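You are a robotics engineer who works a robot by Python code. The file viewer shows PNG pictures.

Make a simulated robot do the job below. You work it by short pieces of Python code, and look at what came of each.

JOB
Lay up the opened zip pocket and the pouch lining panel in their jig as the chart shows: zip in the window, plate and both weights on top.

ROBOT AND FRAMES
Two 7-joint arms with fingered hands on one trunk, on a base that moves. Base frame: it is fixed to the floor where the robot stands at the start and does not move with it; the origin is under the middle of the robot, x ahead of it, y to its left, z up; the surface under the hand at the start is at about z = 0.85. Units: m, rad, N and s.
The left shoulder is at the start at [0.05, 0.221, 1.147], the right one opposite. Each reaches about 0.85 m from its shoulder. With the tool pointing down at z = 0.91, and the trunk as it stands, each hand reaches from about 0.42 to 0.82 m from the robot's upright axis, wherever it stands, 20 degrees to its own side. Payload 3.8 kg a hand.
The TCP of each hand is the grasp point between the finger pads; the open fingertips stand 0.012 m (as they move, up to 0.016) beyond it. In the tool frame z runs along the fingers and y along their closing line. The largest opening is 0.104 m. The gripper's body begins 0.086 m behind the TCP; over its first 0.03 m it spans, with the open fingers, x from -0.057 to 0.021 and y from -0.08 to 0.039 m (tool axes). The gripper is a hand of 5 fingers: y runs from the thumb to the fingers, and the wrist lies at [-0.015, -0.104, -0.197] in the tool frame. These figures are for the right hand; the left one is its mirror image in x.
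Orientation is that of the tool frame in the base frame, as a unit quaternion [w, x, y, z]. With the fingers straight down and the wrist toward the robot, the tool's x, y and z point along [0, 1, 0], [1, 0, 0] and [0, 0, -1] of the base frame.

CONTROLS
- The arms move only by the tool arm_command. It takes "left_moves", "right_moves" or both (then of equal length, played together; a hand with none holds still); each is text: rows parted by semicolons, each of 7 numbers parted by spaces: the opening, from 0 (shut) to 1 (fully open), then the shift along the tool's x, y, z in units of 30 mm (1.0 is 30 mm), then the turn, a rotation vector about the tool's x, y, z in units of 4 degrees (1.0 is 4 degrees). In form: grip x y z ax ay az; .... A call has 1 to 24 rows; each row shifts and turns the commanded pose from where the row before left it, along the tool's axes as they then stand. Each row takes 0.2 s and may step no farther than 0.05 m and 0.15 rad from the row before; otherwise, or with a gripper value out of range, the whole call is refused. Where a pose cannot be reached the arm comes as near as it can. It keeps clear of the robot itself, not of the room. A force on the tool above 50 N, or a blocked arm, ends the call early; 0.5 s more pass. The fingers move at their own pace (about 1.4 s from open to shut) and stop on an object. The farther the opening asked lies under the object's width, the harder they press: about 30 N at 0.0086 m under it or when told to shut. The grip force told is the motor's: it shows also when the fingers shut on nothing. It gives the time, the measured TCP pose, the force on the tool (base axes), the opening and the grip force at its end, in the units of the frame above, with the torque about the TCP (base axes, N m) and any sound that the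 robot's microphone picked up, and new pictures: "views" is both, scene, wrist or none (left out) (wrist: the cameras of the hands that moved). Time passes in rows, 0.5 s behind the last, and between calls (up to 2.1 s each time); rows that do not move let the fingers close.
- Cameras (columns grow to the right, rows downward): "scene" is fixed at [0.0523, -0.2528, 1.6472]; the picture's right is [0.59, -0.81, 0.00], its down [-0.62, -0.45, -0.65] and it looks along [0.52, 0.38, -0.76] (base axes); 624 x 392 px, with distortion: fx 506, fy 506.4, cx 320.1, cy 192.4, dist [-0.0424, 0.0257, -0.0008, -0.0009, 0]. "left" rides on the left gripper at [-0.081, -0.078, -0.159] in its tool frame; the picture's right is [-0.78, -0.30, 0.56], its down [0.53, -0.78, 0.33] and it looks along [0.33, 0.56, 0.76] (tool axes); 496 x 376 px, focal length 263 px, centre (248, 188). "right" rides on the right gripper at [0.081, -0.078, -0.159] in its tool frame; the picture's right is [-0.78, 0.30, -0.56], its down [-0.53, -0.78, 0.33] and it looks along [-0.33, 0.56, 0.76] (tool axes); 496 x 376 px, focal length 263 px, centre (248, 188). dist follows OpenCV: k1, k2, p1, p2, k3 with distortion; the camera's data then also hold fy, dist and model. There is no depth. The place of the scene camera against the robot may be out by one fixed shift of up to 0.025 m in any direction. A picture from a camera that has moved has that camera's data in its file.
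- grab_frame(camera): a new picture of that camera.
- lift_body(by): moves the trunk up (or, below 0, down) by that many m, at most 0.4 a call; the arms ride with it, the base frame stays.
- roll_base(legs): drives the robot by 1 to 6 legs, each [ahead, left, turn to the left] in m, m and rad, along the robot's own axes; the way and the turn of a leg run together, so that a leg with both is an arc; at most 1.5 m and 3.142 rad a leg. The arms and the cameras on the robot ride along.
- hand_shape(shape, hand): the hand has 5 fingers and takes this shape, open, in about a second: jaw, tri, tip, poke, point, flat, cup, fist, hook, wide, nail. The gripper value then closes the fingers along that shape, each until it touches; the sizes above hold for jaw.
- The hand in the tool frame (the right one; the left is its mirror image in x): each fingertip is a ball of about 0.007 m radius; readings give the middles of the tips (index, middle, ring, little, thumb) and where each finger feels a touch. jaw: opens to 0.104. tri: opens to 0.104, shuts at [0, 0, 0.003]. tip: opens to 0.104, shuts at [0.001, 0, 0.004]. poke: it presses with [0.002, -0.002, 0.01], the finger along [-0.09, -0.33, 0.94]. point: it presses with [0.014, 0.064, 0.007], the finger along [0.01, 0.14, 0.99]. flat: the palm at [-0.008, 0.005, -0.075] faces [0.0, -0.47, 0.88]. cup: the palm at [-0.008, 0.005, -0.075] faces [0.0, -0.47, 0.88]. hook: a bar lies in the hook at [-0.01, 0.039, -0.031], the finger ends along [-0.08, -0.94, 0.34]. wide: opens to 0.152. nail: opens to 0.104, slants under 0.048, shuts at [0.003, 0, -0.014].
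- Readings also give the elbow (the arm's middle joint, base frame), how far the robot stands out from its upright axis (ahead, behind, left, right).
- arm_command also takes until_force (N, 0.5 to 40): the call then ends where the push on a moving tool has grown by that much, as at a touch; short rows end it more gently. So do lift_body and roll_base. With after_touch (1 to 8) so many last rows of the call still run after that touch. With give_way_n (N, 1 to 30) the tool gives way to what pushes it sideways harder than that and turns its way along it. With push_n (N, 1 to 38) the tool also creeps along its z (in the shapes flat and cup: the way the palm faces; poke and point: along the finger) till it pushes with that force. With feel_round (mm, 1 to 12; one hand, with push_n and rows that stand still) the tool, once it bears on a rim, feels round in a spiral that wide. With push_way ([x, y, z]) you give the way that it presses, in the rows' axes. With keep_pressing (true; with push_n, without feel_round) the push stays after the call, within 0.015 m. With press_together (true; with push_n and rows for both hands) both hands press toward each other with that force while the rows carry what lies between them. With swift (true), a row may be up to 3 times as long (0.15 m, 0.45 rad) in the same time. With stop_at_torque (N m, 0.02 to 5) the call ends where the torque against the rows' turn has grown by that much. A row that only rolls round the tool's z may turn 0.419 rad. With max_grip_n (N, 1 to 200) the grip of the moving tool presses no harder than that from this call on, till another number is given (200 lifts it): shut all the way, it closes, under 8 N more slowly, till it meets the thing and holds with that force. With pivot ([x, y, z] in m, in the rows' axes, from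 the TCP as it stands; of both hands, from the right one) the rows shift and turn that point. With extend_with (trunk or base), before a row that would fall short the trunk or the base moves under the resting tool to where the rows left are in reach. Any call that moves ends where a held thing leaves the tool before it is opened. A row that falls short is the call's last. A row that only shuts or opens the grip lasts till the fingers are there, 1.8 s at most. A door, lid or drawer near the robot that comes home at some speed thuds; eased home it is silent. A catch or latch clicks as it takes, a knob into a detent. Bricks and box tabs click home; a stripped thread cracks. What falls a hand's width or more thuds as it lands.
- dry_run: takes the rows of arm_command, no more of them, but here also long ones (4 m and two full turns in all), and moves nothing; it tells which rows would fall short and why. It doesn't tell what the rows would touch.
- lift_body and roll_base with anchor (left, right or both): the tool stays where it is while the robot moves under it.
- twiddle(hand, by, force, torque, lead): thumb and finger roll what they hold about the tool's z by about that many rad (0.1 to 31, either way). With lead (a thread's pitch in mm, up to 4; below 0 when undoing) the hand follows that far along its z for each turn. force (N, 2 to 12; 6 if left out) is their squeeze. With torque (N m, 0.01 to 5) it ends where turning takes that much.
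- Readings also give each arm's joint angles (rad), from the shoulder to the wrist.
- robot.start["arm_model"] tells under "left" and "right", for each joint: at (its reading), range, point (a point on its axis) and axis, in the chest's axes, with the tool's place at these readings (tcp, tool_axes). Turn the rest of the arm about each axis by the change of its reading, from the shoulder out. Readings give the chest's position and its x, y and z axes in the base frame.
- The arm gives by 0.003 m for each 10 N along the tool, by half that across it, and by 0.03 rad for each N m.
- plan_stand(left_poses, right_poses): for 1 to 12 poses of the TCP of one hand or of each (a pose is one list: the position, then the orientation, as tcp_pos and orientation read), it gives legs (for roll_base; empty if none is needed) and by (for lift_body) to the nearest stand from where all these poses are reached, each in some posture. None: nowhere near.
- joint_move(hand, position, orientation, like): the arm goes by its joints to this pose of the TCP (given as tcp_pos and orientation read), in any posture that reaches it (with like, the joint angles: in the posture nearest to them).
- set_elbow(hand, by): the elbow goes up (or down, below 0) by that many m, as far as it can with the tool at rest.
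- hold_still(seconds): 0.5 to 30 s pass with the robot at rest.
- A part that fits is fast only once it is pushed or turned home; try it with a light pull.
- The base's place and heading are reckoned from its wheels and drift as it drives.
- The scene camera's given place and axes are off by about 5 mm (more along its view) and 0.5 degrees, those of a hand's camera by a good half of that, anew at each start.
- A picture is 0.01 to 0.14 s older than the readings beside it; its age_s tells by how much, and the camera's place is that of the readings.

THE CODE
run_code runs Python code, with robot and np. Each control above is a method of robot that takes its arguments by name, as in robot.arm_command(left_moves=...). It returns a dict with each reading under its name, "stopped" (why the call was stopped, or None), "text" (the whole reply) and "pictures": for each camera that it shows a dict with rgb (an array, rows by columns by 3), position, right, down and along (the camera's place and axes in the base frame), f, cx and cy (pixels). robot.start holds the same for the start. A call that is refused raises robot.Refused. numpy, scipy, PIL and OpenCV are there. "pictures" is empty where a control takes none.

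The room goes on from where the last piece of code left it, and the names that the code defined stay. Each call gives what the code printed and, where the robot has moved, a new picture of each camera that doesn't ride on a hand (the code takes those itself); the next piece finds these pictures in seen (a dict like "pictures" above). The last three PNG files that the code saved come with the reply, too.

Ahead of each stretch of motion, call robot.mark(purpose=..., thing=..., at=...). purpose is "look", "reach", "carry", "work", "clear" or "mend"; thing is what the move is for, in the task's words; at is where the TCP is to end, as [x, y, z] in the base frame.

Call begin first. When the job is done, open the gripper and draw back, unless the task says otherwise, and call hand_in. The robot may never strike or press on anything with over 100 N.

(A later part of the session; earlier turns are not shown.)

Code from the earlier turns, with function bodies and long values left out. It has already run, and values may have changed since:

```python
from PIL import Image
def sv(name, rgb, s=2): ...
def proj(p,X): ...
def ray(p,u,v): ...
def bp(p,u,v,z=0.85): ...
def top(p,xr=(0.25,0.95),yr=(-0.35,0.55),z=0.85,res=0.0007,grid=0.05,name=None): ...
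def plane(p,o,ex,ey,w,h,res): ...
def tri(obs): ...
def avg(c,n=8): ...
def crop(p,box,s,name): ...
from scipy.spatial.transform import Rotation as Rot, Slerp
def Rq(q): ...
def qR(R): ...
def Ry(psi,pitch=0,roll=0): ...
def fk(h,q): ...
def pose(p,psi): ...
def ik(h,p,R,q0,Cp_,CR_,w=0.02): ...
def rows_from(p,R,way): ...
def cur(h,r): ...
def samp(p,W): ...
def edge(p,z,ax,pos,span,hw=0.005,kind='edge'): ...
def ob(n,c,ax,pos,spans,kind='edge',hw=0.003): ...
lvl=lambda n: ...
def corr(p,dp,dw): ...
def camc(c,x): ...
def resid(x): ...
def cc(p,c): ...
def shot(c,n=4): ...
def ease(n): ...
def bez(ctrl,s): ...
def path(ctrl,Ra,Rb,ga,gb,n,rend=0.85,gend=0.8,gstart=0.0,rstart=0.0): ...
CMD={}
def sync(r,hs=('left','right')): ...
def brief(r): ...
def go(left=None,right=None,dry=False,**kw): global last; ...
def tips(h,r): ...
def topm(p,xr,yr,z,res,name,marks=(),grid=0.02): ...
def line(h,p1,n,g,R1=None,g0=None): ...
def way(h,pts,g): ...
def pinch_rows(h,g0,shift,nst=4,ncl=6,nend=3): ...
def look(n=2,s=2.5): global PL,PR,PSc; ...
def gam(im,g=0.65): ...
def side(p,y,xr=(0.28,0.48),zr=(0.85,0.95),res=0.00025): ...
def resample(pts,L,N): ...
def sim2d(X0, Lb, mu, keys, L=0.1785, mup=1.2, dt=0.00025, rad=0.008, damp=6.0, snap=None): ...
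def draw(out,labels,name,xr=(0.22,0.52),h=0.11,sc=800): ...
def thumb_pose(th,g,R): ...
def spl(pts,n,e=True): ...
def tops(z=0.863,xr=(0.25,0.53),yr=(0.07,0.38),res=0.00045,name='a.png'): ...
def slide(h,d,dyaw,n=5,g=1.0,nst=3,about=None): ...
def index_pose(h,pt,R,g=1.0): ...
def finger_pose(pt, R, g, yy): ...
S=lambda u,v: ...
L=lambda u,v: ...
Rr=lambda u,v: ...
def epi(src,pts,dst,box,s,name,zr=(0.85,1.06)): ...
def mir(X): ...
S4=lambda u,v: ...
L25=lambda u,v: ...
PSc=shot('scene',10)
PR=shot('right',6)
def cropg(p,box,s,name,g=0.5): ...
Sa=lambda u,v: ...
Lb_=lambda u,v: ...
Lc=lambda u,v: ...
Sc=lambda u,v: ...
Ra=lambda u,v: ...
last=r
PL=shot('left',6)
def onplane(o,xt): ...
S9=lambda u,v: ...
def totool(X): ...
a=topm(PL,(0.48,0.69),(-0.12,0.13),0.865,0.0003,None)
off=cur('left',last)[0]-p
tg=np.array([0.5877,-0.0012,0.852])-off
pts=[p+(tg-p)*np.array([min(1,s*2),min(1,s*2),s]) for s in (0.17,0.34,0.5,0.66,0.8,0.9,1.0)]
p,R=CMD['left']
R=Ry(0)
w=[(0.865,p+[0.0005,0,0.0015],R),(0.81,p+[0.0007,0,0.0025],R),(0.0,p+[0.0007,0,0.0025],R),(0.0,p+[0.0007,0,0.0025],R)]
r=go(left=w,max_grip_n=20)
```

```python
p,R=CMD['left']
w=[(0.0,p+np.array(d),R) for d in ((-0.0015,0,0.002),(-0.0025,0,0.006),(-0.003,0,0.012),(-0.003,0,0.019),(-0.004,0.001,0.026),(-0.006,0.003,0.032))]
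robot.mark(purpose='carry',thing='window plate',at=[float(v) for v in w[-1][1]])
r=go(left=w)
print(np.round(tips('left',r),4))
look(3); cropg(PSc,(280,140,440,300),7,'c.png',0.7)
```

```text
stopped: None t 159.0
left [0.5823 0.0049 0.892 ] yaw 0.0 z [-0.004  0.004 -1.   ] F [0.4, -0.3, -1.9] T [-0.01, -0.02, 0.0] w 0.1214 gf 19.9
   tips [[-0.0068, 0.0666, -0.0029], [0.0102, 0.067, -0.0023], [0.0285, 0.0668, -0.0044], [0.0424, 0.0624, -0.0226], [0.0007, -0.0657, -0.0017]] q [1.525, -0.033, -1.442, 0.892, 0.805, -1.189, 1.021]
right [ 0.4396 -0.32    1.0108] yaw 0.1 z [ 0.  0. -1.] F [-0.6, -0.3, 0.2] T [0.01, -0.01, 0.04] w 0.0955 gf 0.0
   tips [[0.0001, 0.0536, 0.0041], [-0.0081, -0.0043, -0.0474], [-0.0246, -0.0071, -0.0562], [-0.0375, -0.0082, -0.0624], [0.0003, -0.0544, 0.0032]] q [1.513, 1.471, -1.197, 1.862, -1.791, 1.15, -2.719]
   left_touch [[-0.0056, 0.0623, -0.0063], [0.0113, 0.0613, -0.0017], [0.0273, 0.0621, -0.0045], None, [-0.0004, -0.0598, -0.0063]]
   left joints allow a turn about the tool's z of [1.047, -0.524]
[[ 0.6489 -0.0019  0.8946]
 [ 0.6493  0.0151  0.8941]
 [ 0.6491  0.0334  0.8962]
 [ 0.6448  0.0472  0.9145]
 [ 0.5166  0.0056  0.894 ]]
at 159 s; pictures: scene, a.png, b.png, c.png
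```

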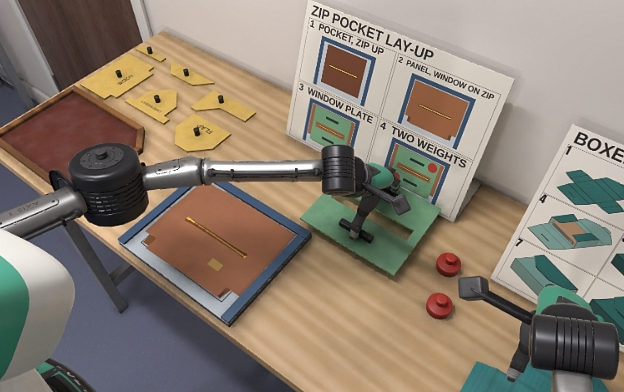

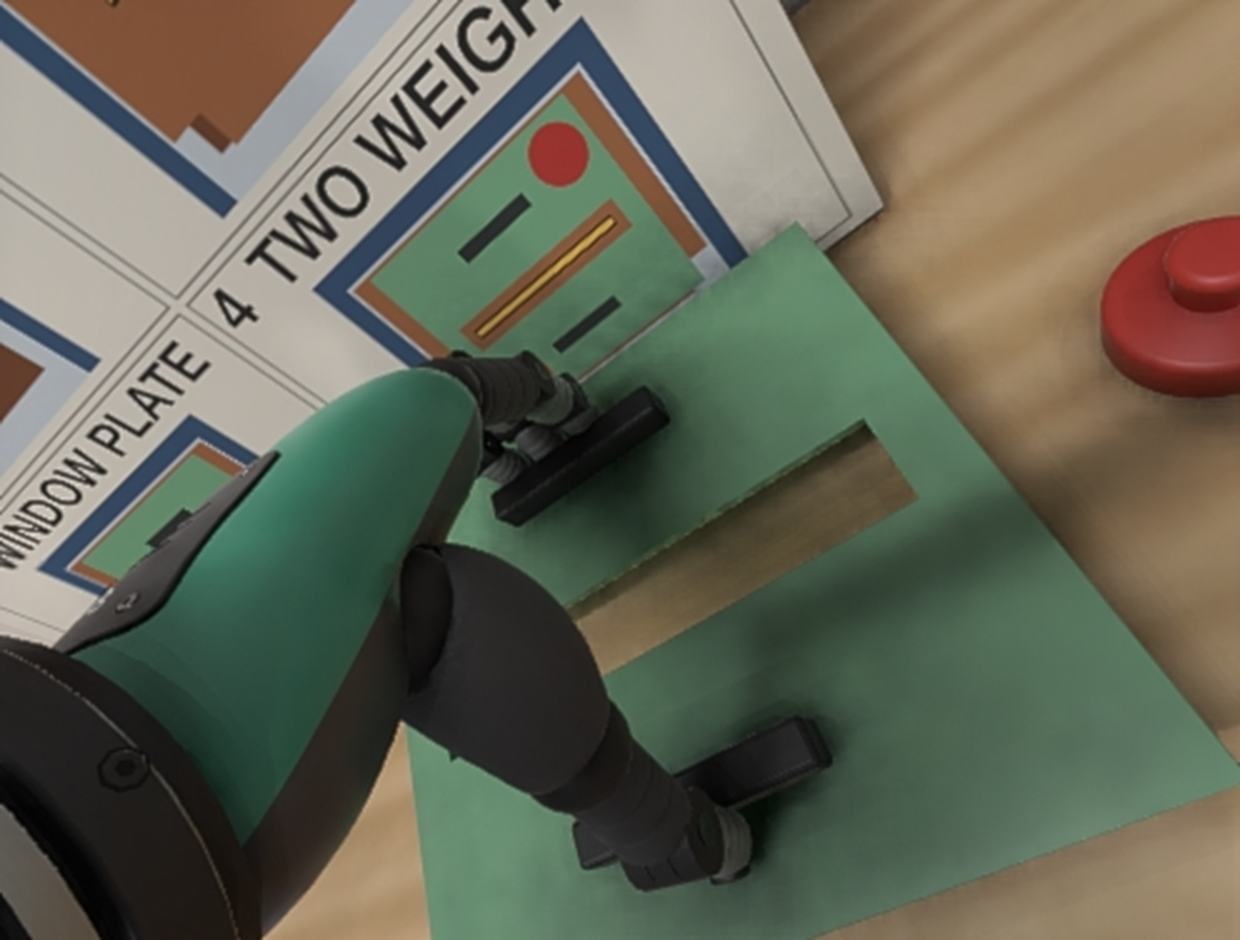

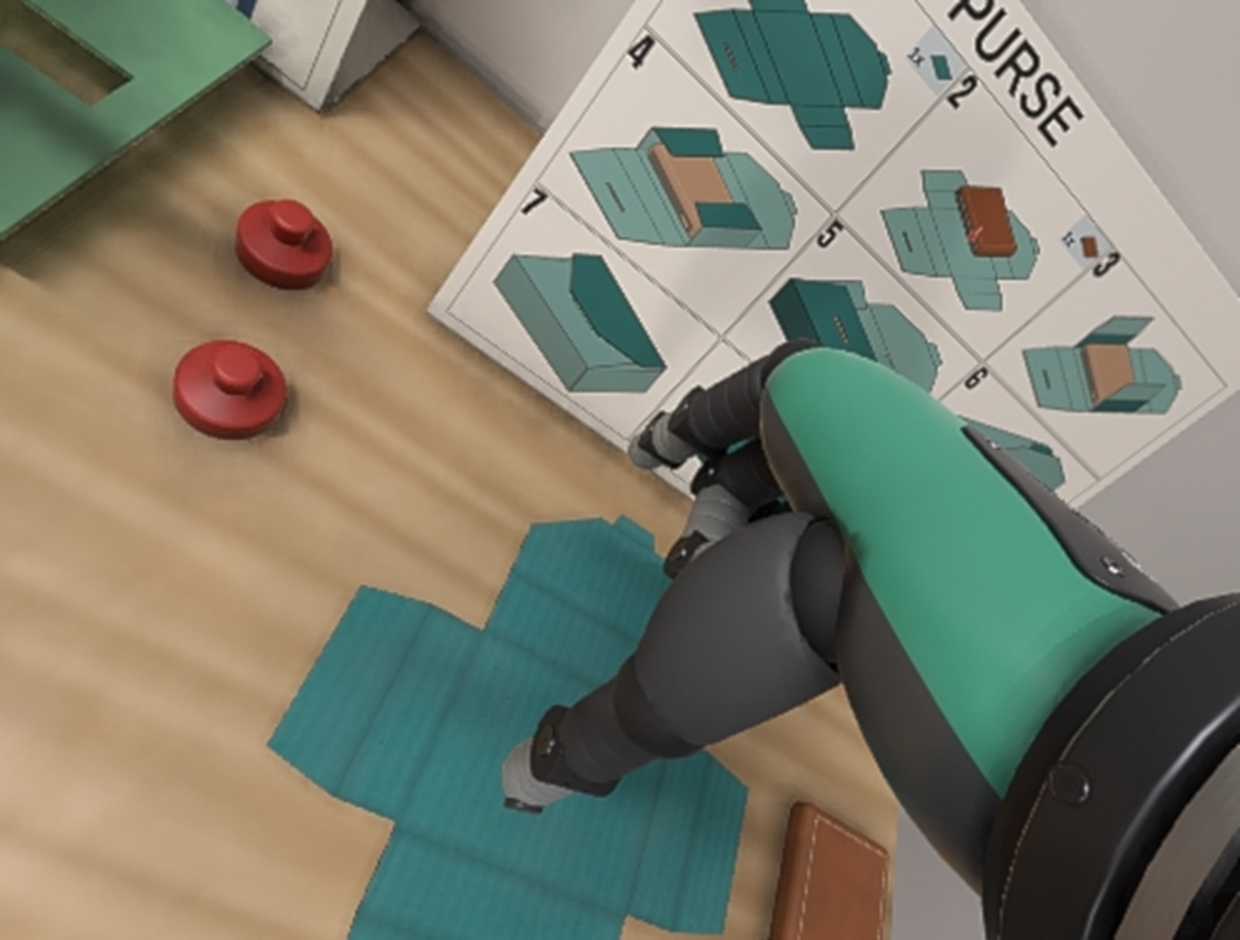

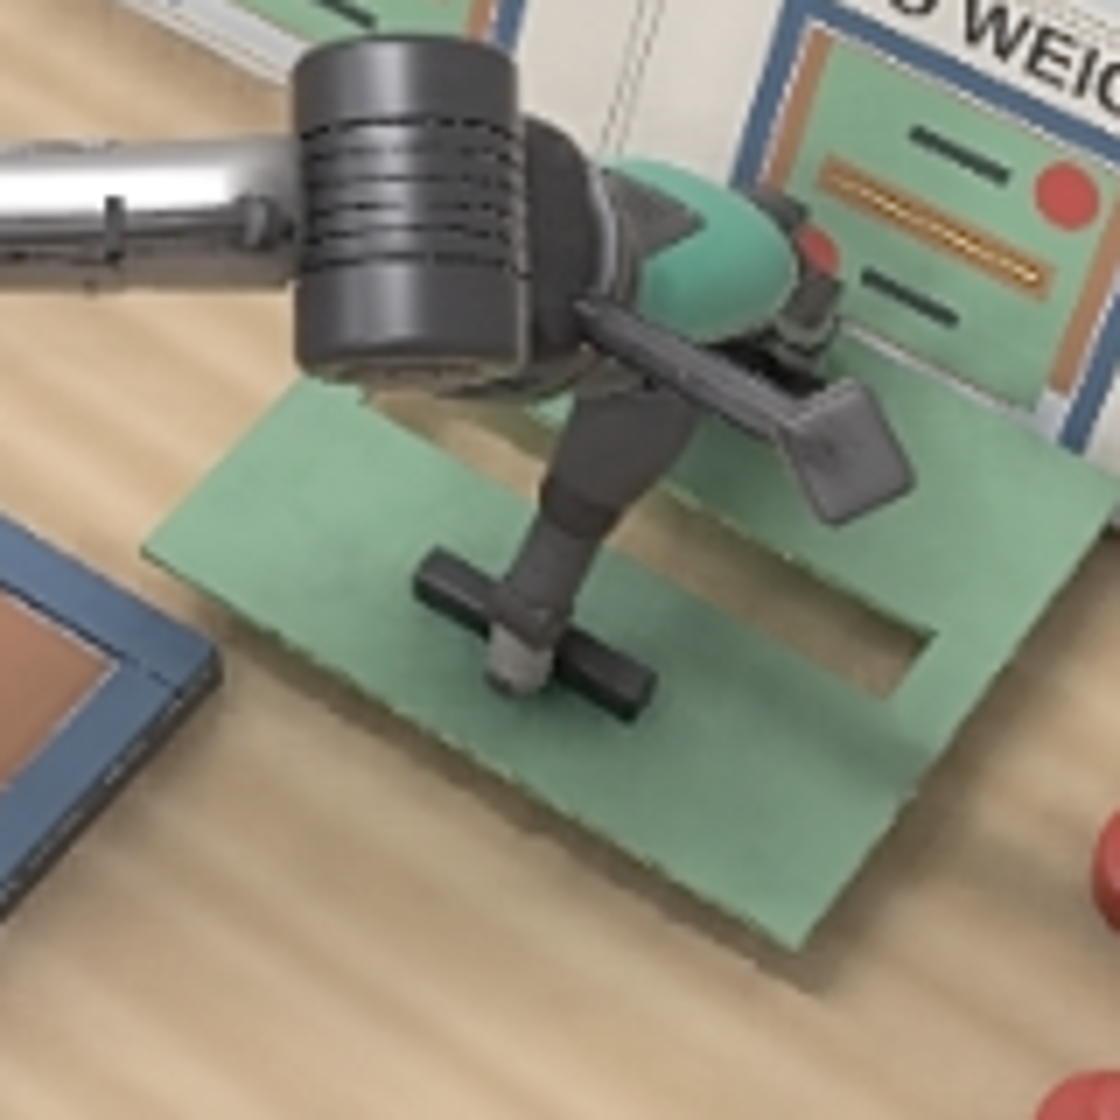

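```python
from scipy.optimize import least_squares
S7=lambda u,v:(PSc,280+u/7-0.5,140+v/7-0.5)
def fitplate(obs,x0):
    def res(x):
        Rm=Rot.from_rotvec(x[3:]).as_matrix()
        return np.concatenate([proj(o[0],x[:3]+Rm@np.array(m))[0]-o[1:] for m,o in obs])
    s=least_squares(res,x0); return s.x,np.round(s.fun,1)
hx,hy,wx,wy=0.0898,0.1015,0.0138,0.0835
obs=[((hx,-hy,0),L25(798,222)),((wx,-wy,0),L25(866,419)),((-wx,-wy,0),L25(919,497)),((-hx,hy,0),S7(138,549)),((-hx,-hy,0),S7(797,948)),((hx,-hy,0),S7(1122,485)),((wx,-wy,0),S7(938,632)),((-wx,-wy,0),S7(887,702))]
x,e=fitplate(obs,np.r_[0.583,0.008,0.885,0,0,0]); print(np.round(x[:3],4),np.degrees(x[3:]).round(2),e)
pm,Rm=cur('left',last); dpl=x[:3]-pm; print('plate-TCP',dpl.round(4))
p,R=CMD['left']; off=pm-p
tgt=np.array([0.3775,0.2228,0.886])-dpl-off
w=path([p,p+[-0.03,0.03,0.015],tgt+[0.03,-0.03,0.018],tgt],R,R,0,0,15)
print(np.round([a[1] for a in w],3))
if go(left=w,dry=True):
    robot.mark(purpose='carry',thing='window plate',at=[float(v) for v in tgt+off])
    r=go(left=w)
    look(3)
```

```text
[0.578  0.0073 0.89  ] [0.49 3.18 0.67] [-0.7 -0.2 -1.3 -0.1  0.5  1.3 -0.1 -0.2  1.2 -0.9  1.9  1.4  0.8  1.
  0.8  0.6]
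plate-TCP [-0.0043  0.0024 -0.002 ]
[[0.575 0.01  0.893]
 [0.567 0.02  0.895]
 [0.555 0.032 0.897]
 [0.541 0.047 0.899]
 [0.525 0.064 0.9  ]
 [0.508 0.082 0.901]
 [0.49  0.102 0.901]
 [0.472 0.122 0.901]
 [0.454 0.142 0.9  ]
 [0.437 0.16  0.899]
 [0.421 0.177 0.897]
 [0.407 0.192 0.895]
 [0.396 0.204 0.892]
 [0.387 0.213 0.889]
 [0.381 0.22  0.887]]
every row is in reach
stopped: None t 162.5
left [0.3811 0.2192 0.8871] yaw -0.2 z [-0.003  0.003 -1.   ] F [-0.4, 0.0, -2.9] T [0.01, 0.0, 0.0] w 0.1214 gf 20.3
   tips [[-0.0058, 0.0656, -0.0014], [0.0102, 0.067, -0.0023], [0.0263, 0.066, -0.0035], [0.0424, 0.0624, -0.0226], [0.0, -0.0658, -0.0019]] q [1.401, 1.021, -1.463, 2.251, 0.73, -1.351, 1.297]
right [ 0.4393 -0.3199  1.0111] yaw 0.1 z [ 0.  0. -1.] F [0.4, 0.0, 0.9] T [-0.01, 0.01, -0.02] w 0.0955 gf 0.1
   tips [[0.0001, 0.0536, 0.0041], [-0.0081, -0.0043, -0.0474], [-0.0246, -0.0071, -0.0562], [-0.0375, -0.0082, -0.0624], [0.0003, -0.0544, 0.0032]] q [1.517, 1.471, -1.196, 1.862, -1.789, 1.154, -2.719]
   left_touch [[-0.0061, 0.0629, -0.0063], [0.0107, 0.0613, -0.0018], [0.0272, 0.0618, -0.005], None, [0.0, -0.0605, -0.0068]]
   left joints allow a turn about the tool's z of [4.014, -1.745]
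at 162 s; pictures: scene, a.png, b.png, c.png
```

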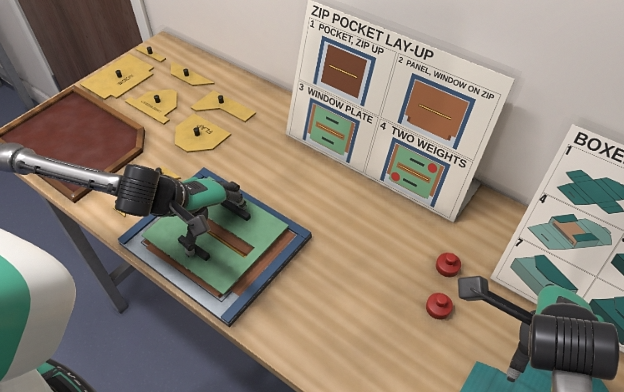

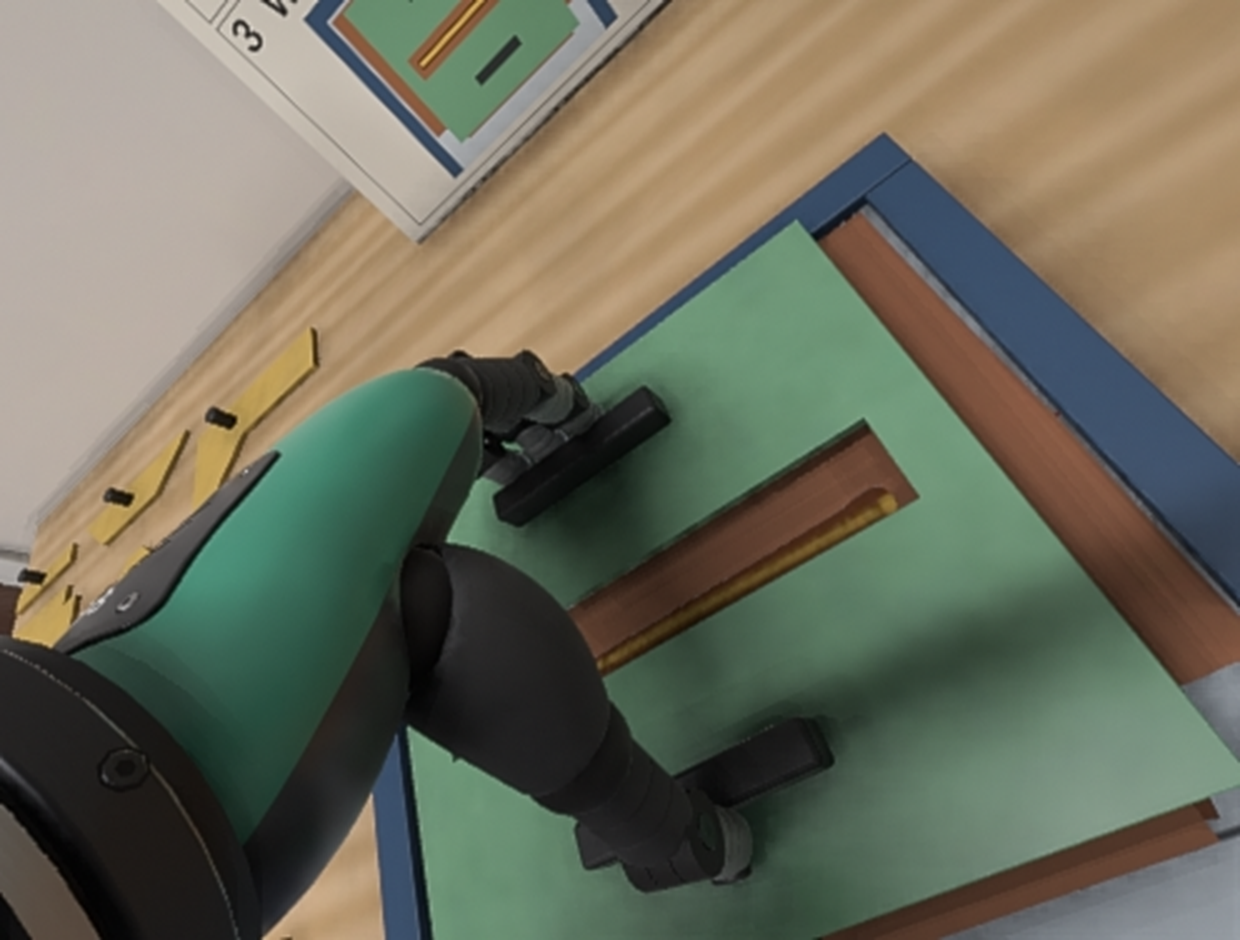

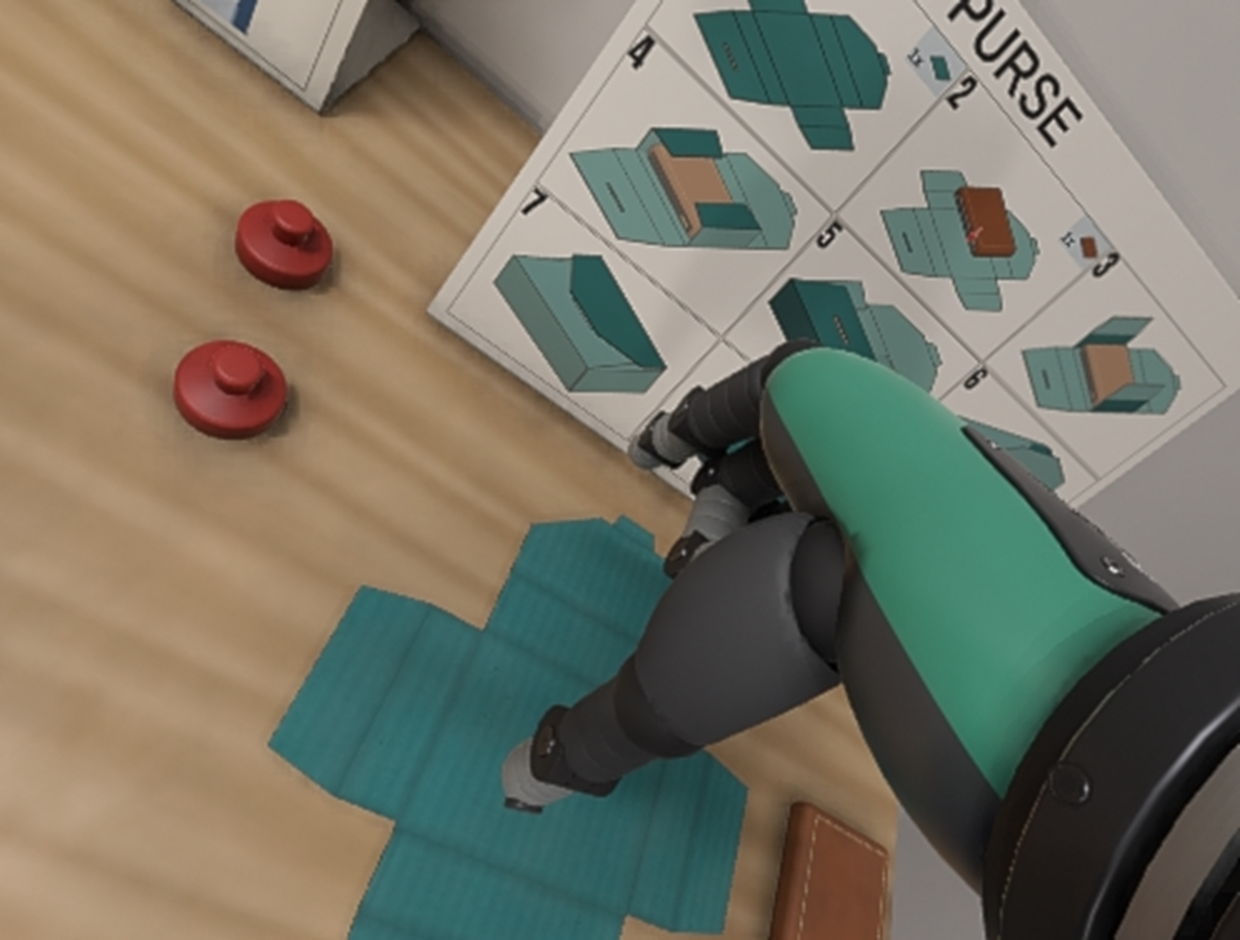

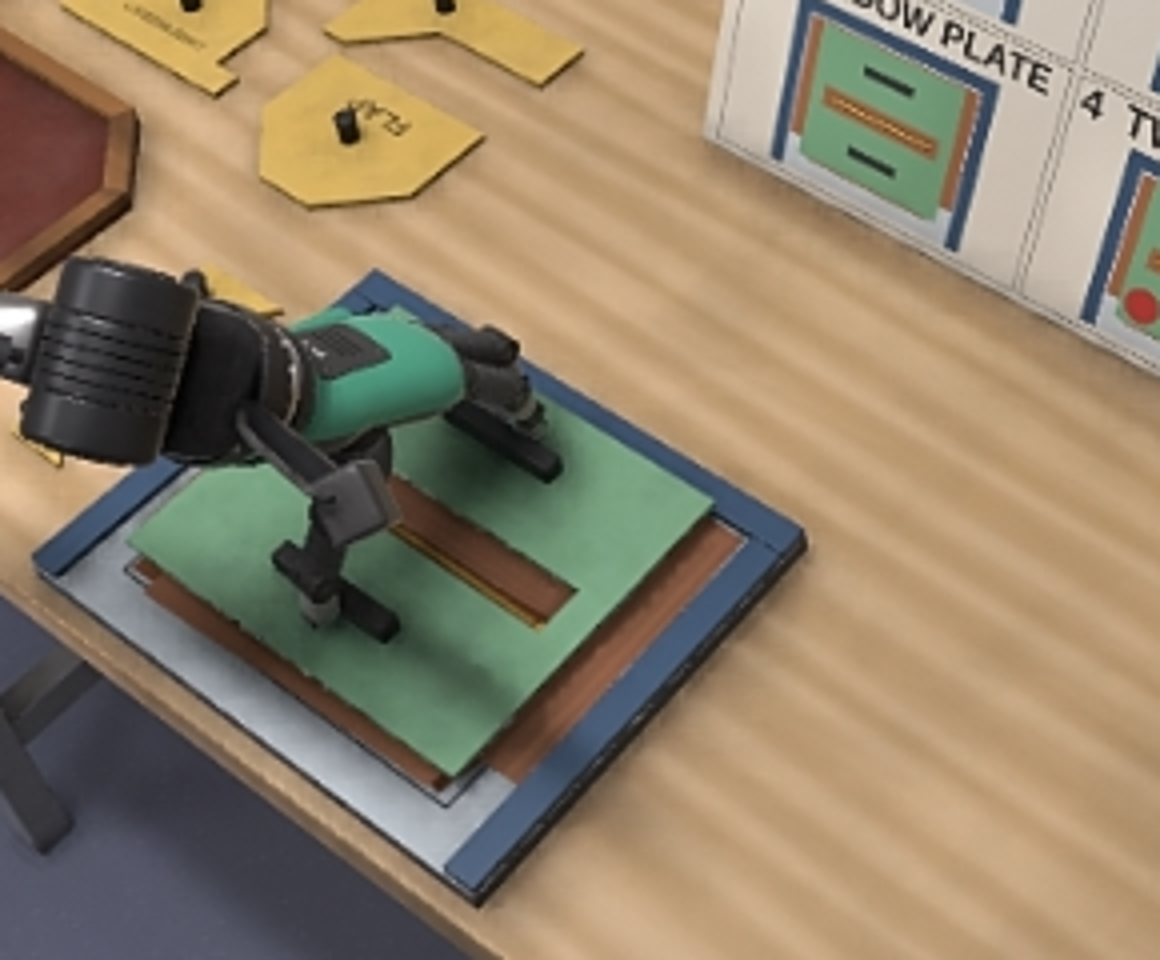

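```python
for nm,o in (('jig corner',[L25(884,132),S4(803,527)]),('far-right',[L25(797,221),S4(716,498)]),('win fr',[L25(865,419),S4(580,589)]),('win nr',[L25(919,496),S4(541,630)]),('near-right',[L25(1250,781),S4(452,777)]),('zip end',[L25(888,502),S4(539,624)])):
    X,e=tri(o); print(nm,X.round(4),e)
print('jig far outer L',[edge(PL,0.867,'x',0.4912,(y,y+0.02),0.005) for y in (0.09,0.12,0.16)],'right outer',[edge(PL,0.867,'y',0.0835,(x,x+0.02),0.005) for x in (0.39,0.43,0.465)])
for zz in (0.878,0.880,0.882):
  for nm,pp in (('L',PL),('S',PSc)):
    f=lambda a:[None if v is None else round(float(v),4) for v in a]
    print(zz,nm,'far',f([edge(pp,zz,'x',0.470,(y,y+0.02),0.008) for y in (0.125,0.16,0.19)]),'near',f([edge(pp,zz,'x',0.291,(y,y+0.02),0.008) for y in (0.125,0.17,0.22,0.29)]),'right',f([edge(pp,zz,'y',0.121,(x,x+0.02),0.008) for x in (0.30,0.36,0.44)]))
a=topm(PL,(0.26,0.51),(0.07,0.38),0.88,0.0004,None); b=topm(PSc,(0.26,0.51),(0.07,0.38),0.88,0.0004,None)
Image.fromarray(np.hstack([a,b])).save('b.png')
```

```text
jig corner [0.4888 0.0839 0.8686] [array([-1.7, -0.9]), array([-0.1,  0.9])]
far-right [0.473  0.1225 0.8769] [array([-2.1, -1. ]), array([-0. ,  1.1])]
win fr [0.3957 0.1392 0.8799] [array([-1.4, -1.6]), array([-0.4,  0.7])]
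win nr [0.369  0.1388 0.8806] [array([-0.9, -1.5]), array([-0.4,  0.5])]
near-right [0.2938 0.1207 0.8793] [array([0. , 0.4]), array([ 0.1, -0. ])]
zip end [0.3746 0.146  0.8723] [array([-0.6, -1.1]), array([-0.3,  0.4])]
jig far outer L [np.float64(0.48860000000000003), np.float64(0.48860000000000003), np.float64(0.48850000000000005)] right outer [np.float64(0.08270000000000002), np.float64(0.08280000000000003), np.float64(0.08290000000000002)]
0.878 L far [0.4773, 0.4773, 0.4773] near [None, None, None, None] right [None, 0.1206, 0.1214]
0.878 S far [0.4729, 0.473, 0.473] near [0.2943, 0.2943, 0.293, 0.2936] right [0.121, 0.1217, 0.1224]
0.88 L far [0.4753, 0.4752, 0.4752] near [None, None, None, None] right [None, 0.1208, 0.1216]
0.88 S far [0.4718, 0.4719, 0.4719] near [0.2936, 0.2936, 0.2923, 0.293] right [0.12, 0.1207, 0.1214]
0.882 L far [0.4732, 0.4732, 0.4732] near [None, None, None, None] right [None, 0.121, 0.1219]
0.882 S far [0.4707, 0.4708, 0.4708] near [0.293, 0.2929, 0.2917, 0.2924] right [0.119, 0.1197, 0.1204]
at 162 s; pictures: b.png
```

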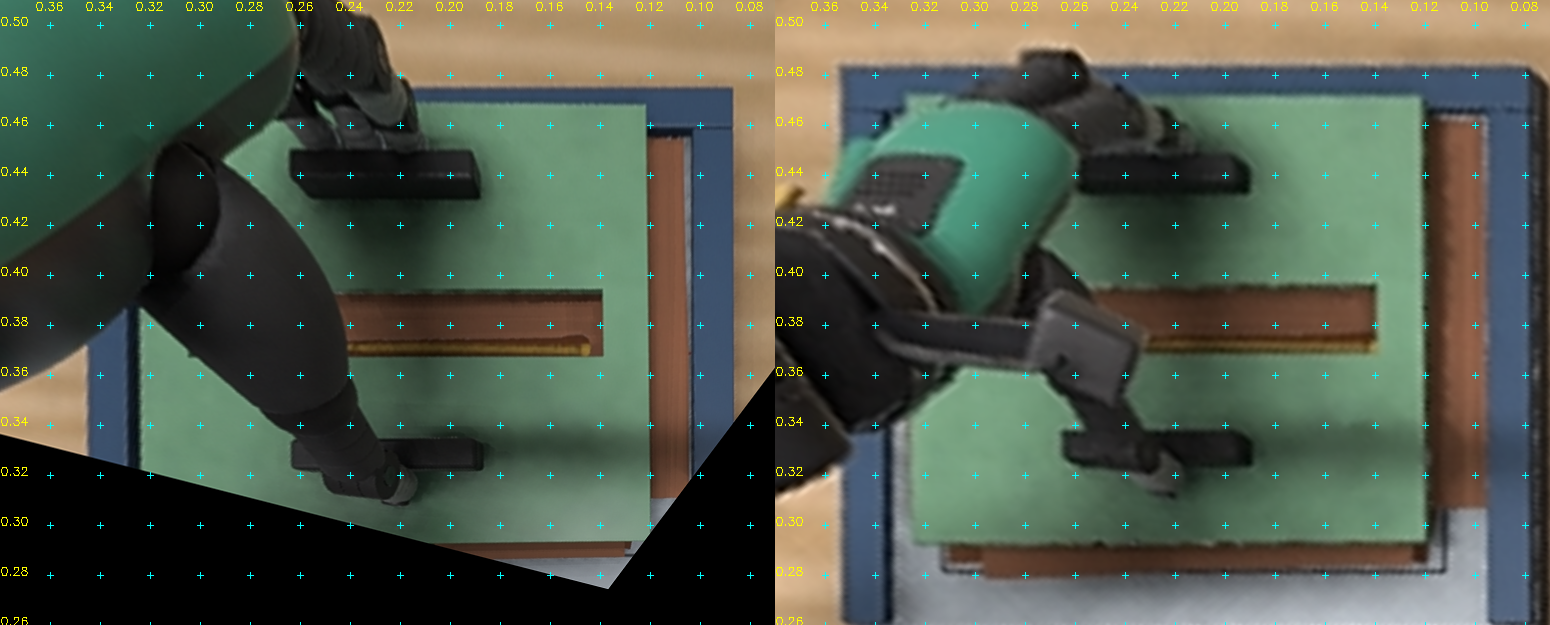

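```python
p,R=CMD['left']; R1=Ry(-0.3)
w=[(0.0,p+np.array(d),R1) for d in ((-0.003,0,-0.001),(-0.0055,0,-0.003),(-0.0058,0,-0.006),(-0.0058,0,-0.009),(-0.0058,0,-0.012),(-0.0058,0,-0.0145),(-0.0058,0,-0.017),(-0.0058,0,-0.0195))]
robot.mark(purpose='carry',thing='window plate',at=[0.3755,0.2192,0.873])
r=go(left=w,until_force=3.5)
look(3)
a=topm(PL,(0.26,0.51),(0.07,0.38),0.867,0.0004,None); b=topm(PSc,(0.26,0.51),(0.07,0.38),0.867,0.0004,None)
Image.fromarray(np.hstack([a,b])).save('b.png')
```

```text
stopped: stopped in row 8 (left hand): the force on the tool changed by as much as was asked; the commanded pose now lies on the row's line, as far along as the tool got t 164.5
left [0.3755 0.2206 0.873 ] yaw -0.6 z [-0.001  0.004 -1.   ] F [-0.1, -0.1, -0.7] T [-0.03, -0.01, -0.02] w 0.1213 gf 19.5
   tips [[-0.0058, 0.0656, -0.0014], [0.0108, 0.0659, -0.0014], [0.0263, 0.066, -0.0035], [0.0424, 0.0624, -0.0226], [0.0, -0.0658, -0.0019]] q [1.372, 1.026, -1.475, 2.26, 0.693, -1.333, 1.307]
right [ 0.4392 -0.3199  1.011 ] yaw 0.1 z [ 0.  0. -1.] F [-0.4, -0.2, -0.3] T [-0.01, -0.05, -0.01] w 0.0955 gf 0.1
   tips [[0.0001, 0.0536, 0.0041], [-0.0081, -0.0043, -0.0474], [-0.0246, -0.0071, -0.0562], [-0.0375, -0.0082, -0.0624], [0.0003, -0.0544, 0.0032]] q [1.517, 1.471, -1.196, 1.862, -1.789, 1.154, -2.719]
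   left_touch [[-0.0056, 0.0615, -0.0063], [0.0113, 0.0613, -0.0017], [0.0268, 0.0607, -0.0055], None, [-0.0002, -0.0613, -0.0056]]
   left joints allow a turn about the tool's z of [4.014, -1.745]
   stopped in row 8 (left hand) the force on the tool changed by as much as was asked; the commanded pose now lies on the row's line, as far along as the tool got
at 165 s; pictures: scene, a.png, c.png, b.png
```

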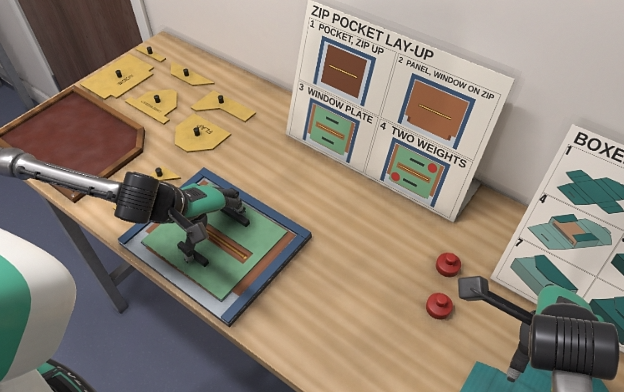

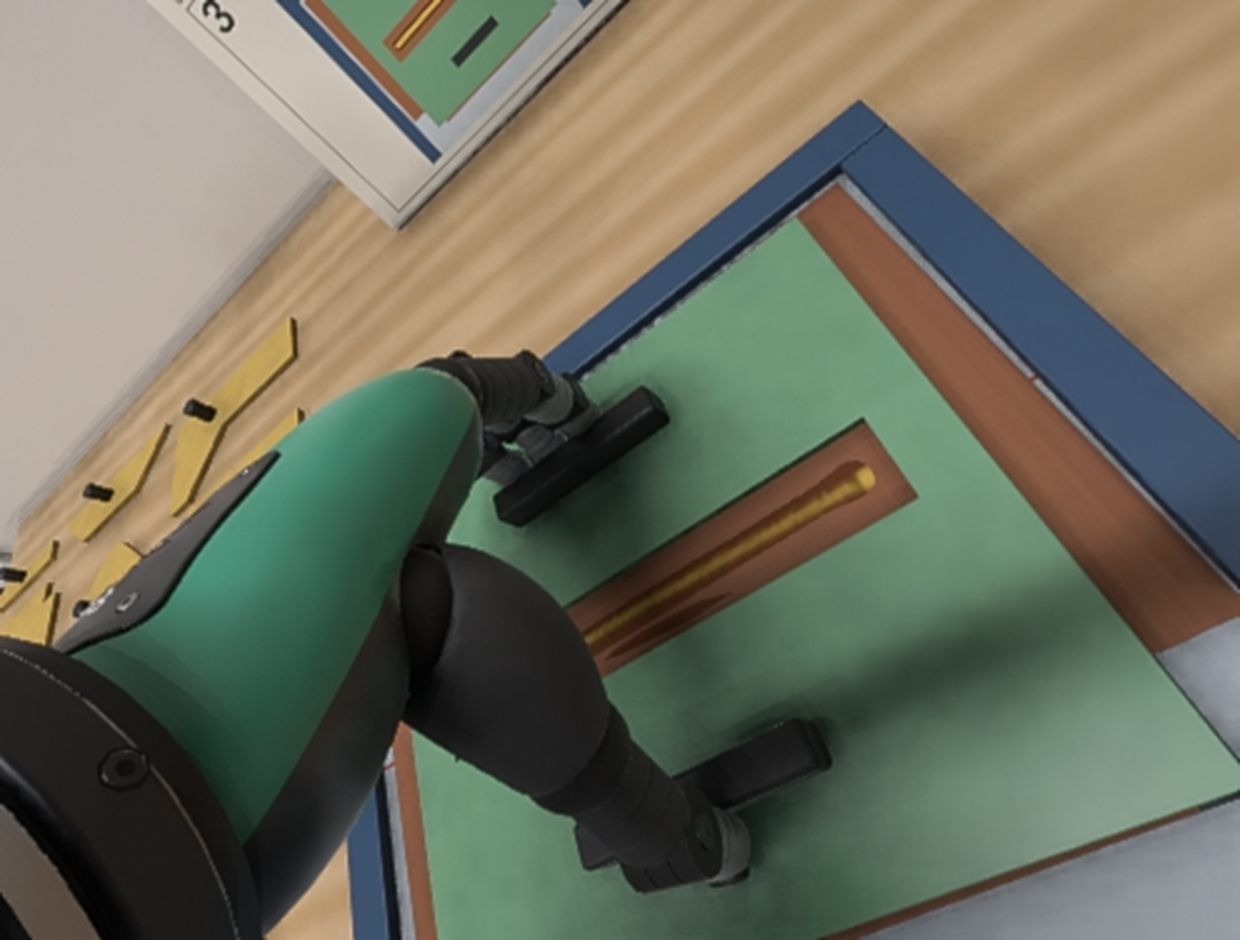

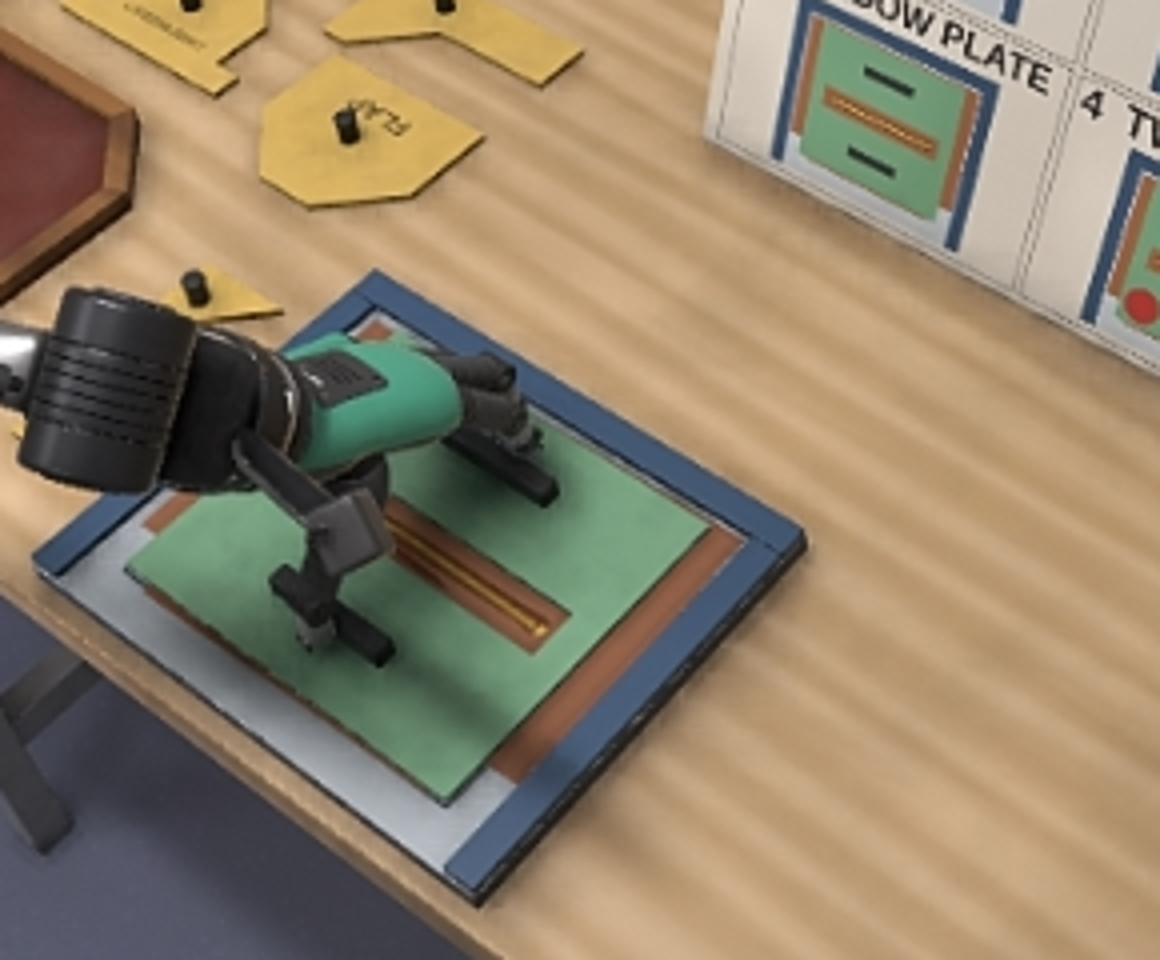

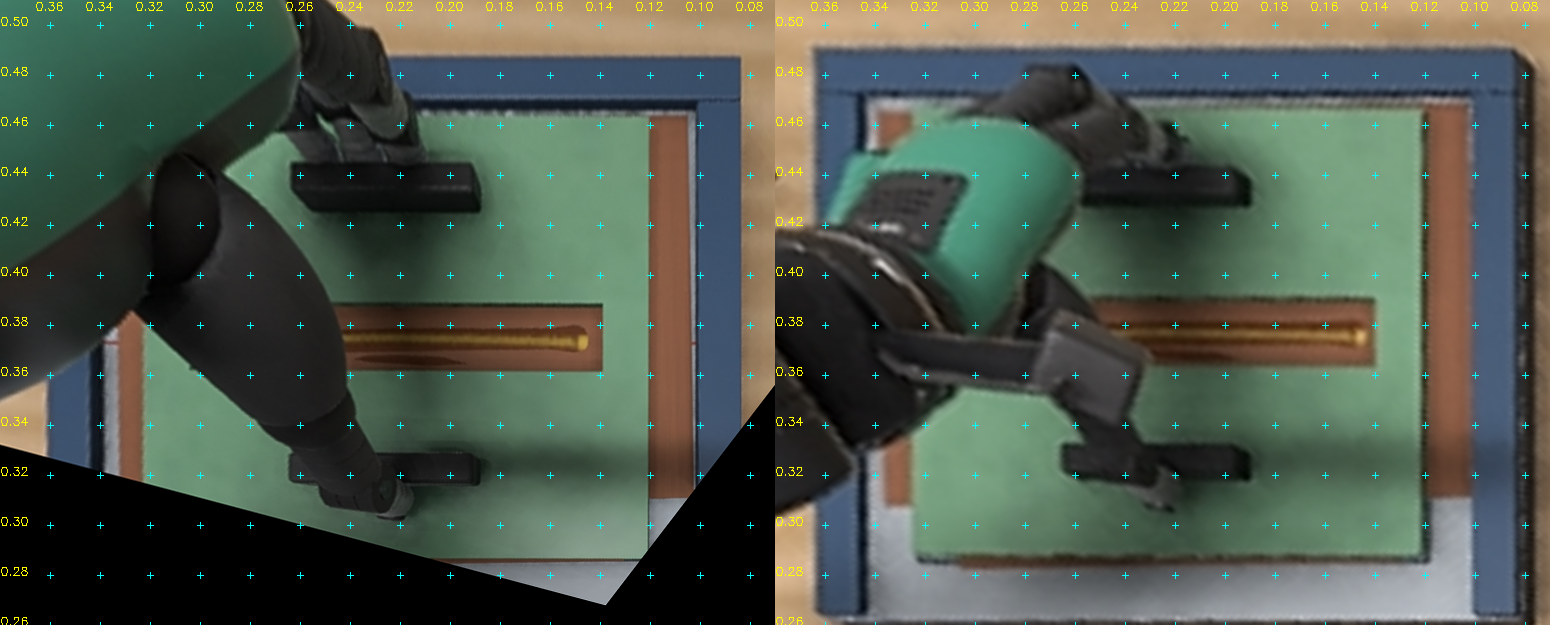

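```python
p,R=CMD['left']
tg=np.array([0.31,0.49,1.04])
w=[(0.89,p,R),(0.89,p+[0,0,0.004],R),(0.89,p+[0,0,0.016],R)]
p1=p+[0,0,0.016]
w+=path([p1,p1+[0,0,0.10],tg+[0.02,-0.12,0.0],tg],R,Ry(-40),0.89,0.7,12,rstart=0.12,gstart=0.15)
print(np.round([a[1] for a in w],3))
if go(left=w,dry=True):
    robot.mark(purpose='clear',thing='window plate',at=[float(v) for v in tg])
    r=go(left=w)
    robot.mark(purpose='reach',thing='weight',at=[0.503,-0.181,0.92])
    r=robot.hand_shape(shape='tri',hand='right'); last=r; brief(r)
    look(4)
```

```text
[[0.376 0.221 0.873]
 [0.376 0.221 0.877]
 [0.376 0.221 0.889]
 [0.375 0.222 0.903]
 [0.374 0.227 0.923]
 [0.37  0.24  0.947]
 [0.363 0.262 0.971]
 [0.355 0.292 0.992]
 [0.346 0.326 1.009]
 [0.337 0.361 1.022]
 [0.329 0.396 1.03 ]
 [0.322 0.428 1.036]
 [0.316 0.456 1.039]
 [0.312 0.476 1.04 ]
 [0.31  0.49  1.04 ]]
every row is in reach
stopped: None t 168.9
left [0.3102 0.4894 1.0388] yaw -39.6 z [ 0.001 -0.002 -1.   ] F [-0.1, 0.3, 0.2] T [-0.02, -0.02, 0.0] w 0.1064 gf 0.0
   tips [[-0.006, 0.0551, 0.0046], [0.0115, 0.06, 0.003], [0.0268, 0.0605, -0.0004], [0.0427, 0.0576, -0.0196], [-0.0001, -0.0597, 0.0011]] q [1.597, 1.84, -1.216, 1.976, 2.032, -1.225, -0.56]
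right [ 0.4391 -0.32    1.0112] yaw 0.0 z [ 0.001 -0.001 -1.   ] F [-0.3, 0.2, 0.3] T [0.03, -0.03, 0.04] w 0.0955 gf 0.0
   tips [[0.0001, 0.0536, 0.0041], [-0.0081, -0.0043, -0.0474], [-0.0246, -0.0071, -0.0562], [-0.0375, -0.0082, -0.0624], [0.0003, -0.0544, 0.0032]] q [1.518, 1.471, -1.194, 1.864, -1.789, 1.155, -2.721]
   left joints allow a turn about the tool's z of [1.396, -1.92]
stopped: None t 169.8
left [0.3105 0.4893 1.0387] yaw -39.4 z [ 0.002  0.001 -1.   ] F [1.0, -0.4, 0.2] T [-0.04, 0.01, 0.0] w 0.1064 gf 0.1
   tips [[-0.006, 0.0551, 0.0046], [0.0115, 0.06, 0.003], [0.0268, 0.0605, -0.0004], [0.0427, 0.0576, -0.0196], [-0.0001, -0.0597, 0.0011]] q [1.597, 1.84, -1.216, 1.977, 2.03, -1.225, -0.559]
right [ 0.4391 -0.3199  1.0112] yaw 0.1 z [ 0.001 -0.001 -1.   ] F [0.0, -0.9, 0.8] T [-0.02, 0.0, 0.03] w 0.0946 gf 0.0
   tips [[0.0079, 0.0565, 0.003], [-0.0089, 0.052, 0.003], [-0.0246, -0.0071, -0.0562], [-0.0375, -0.0082, -0.0624], [0.0008, -0.0598, 0.0022]] q [1.518, 1.471, -1.194, 1.864, -1.789, 1.155, -2.721]
at 170 s; pictures: scene, a.png, b.png, c.png
```

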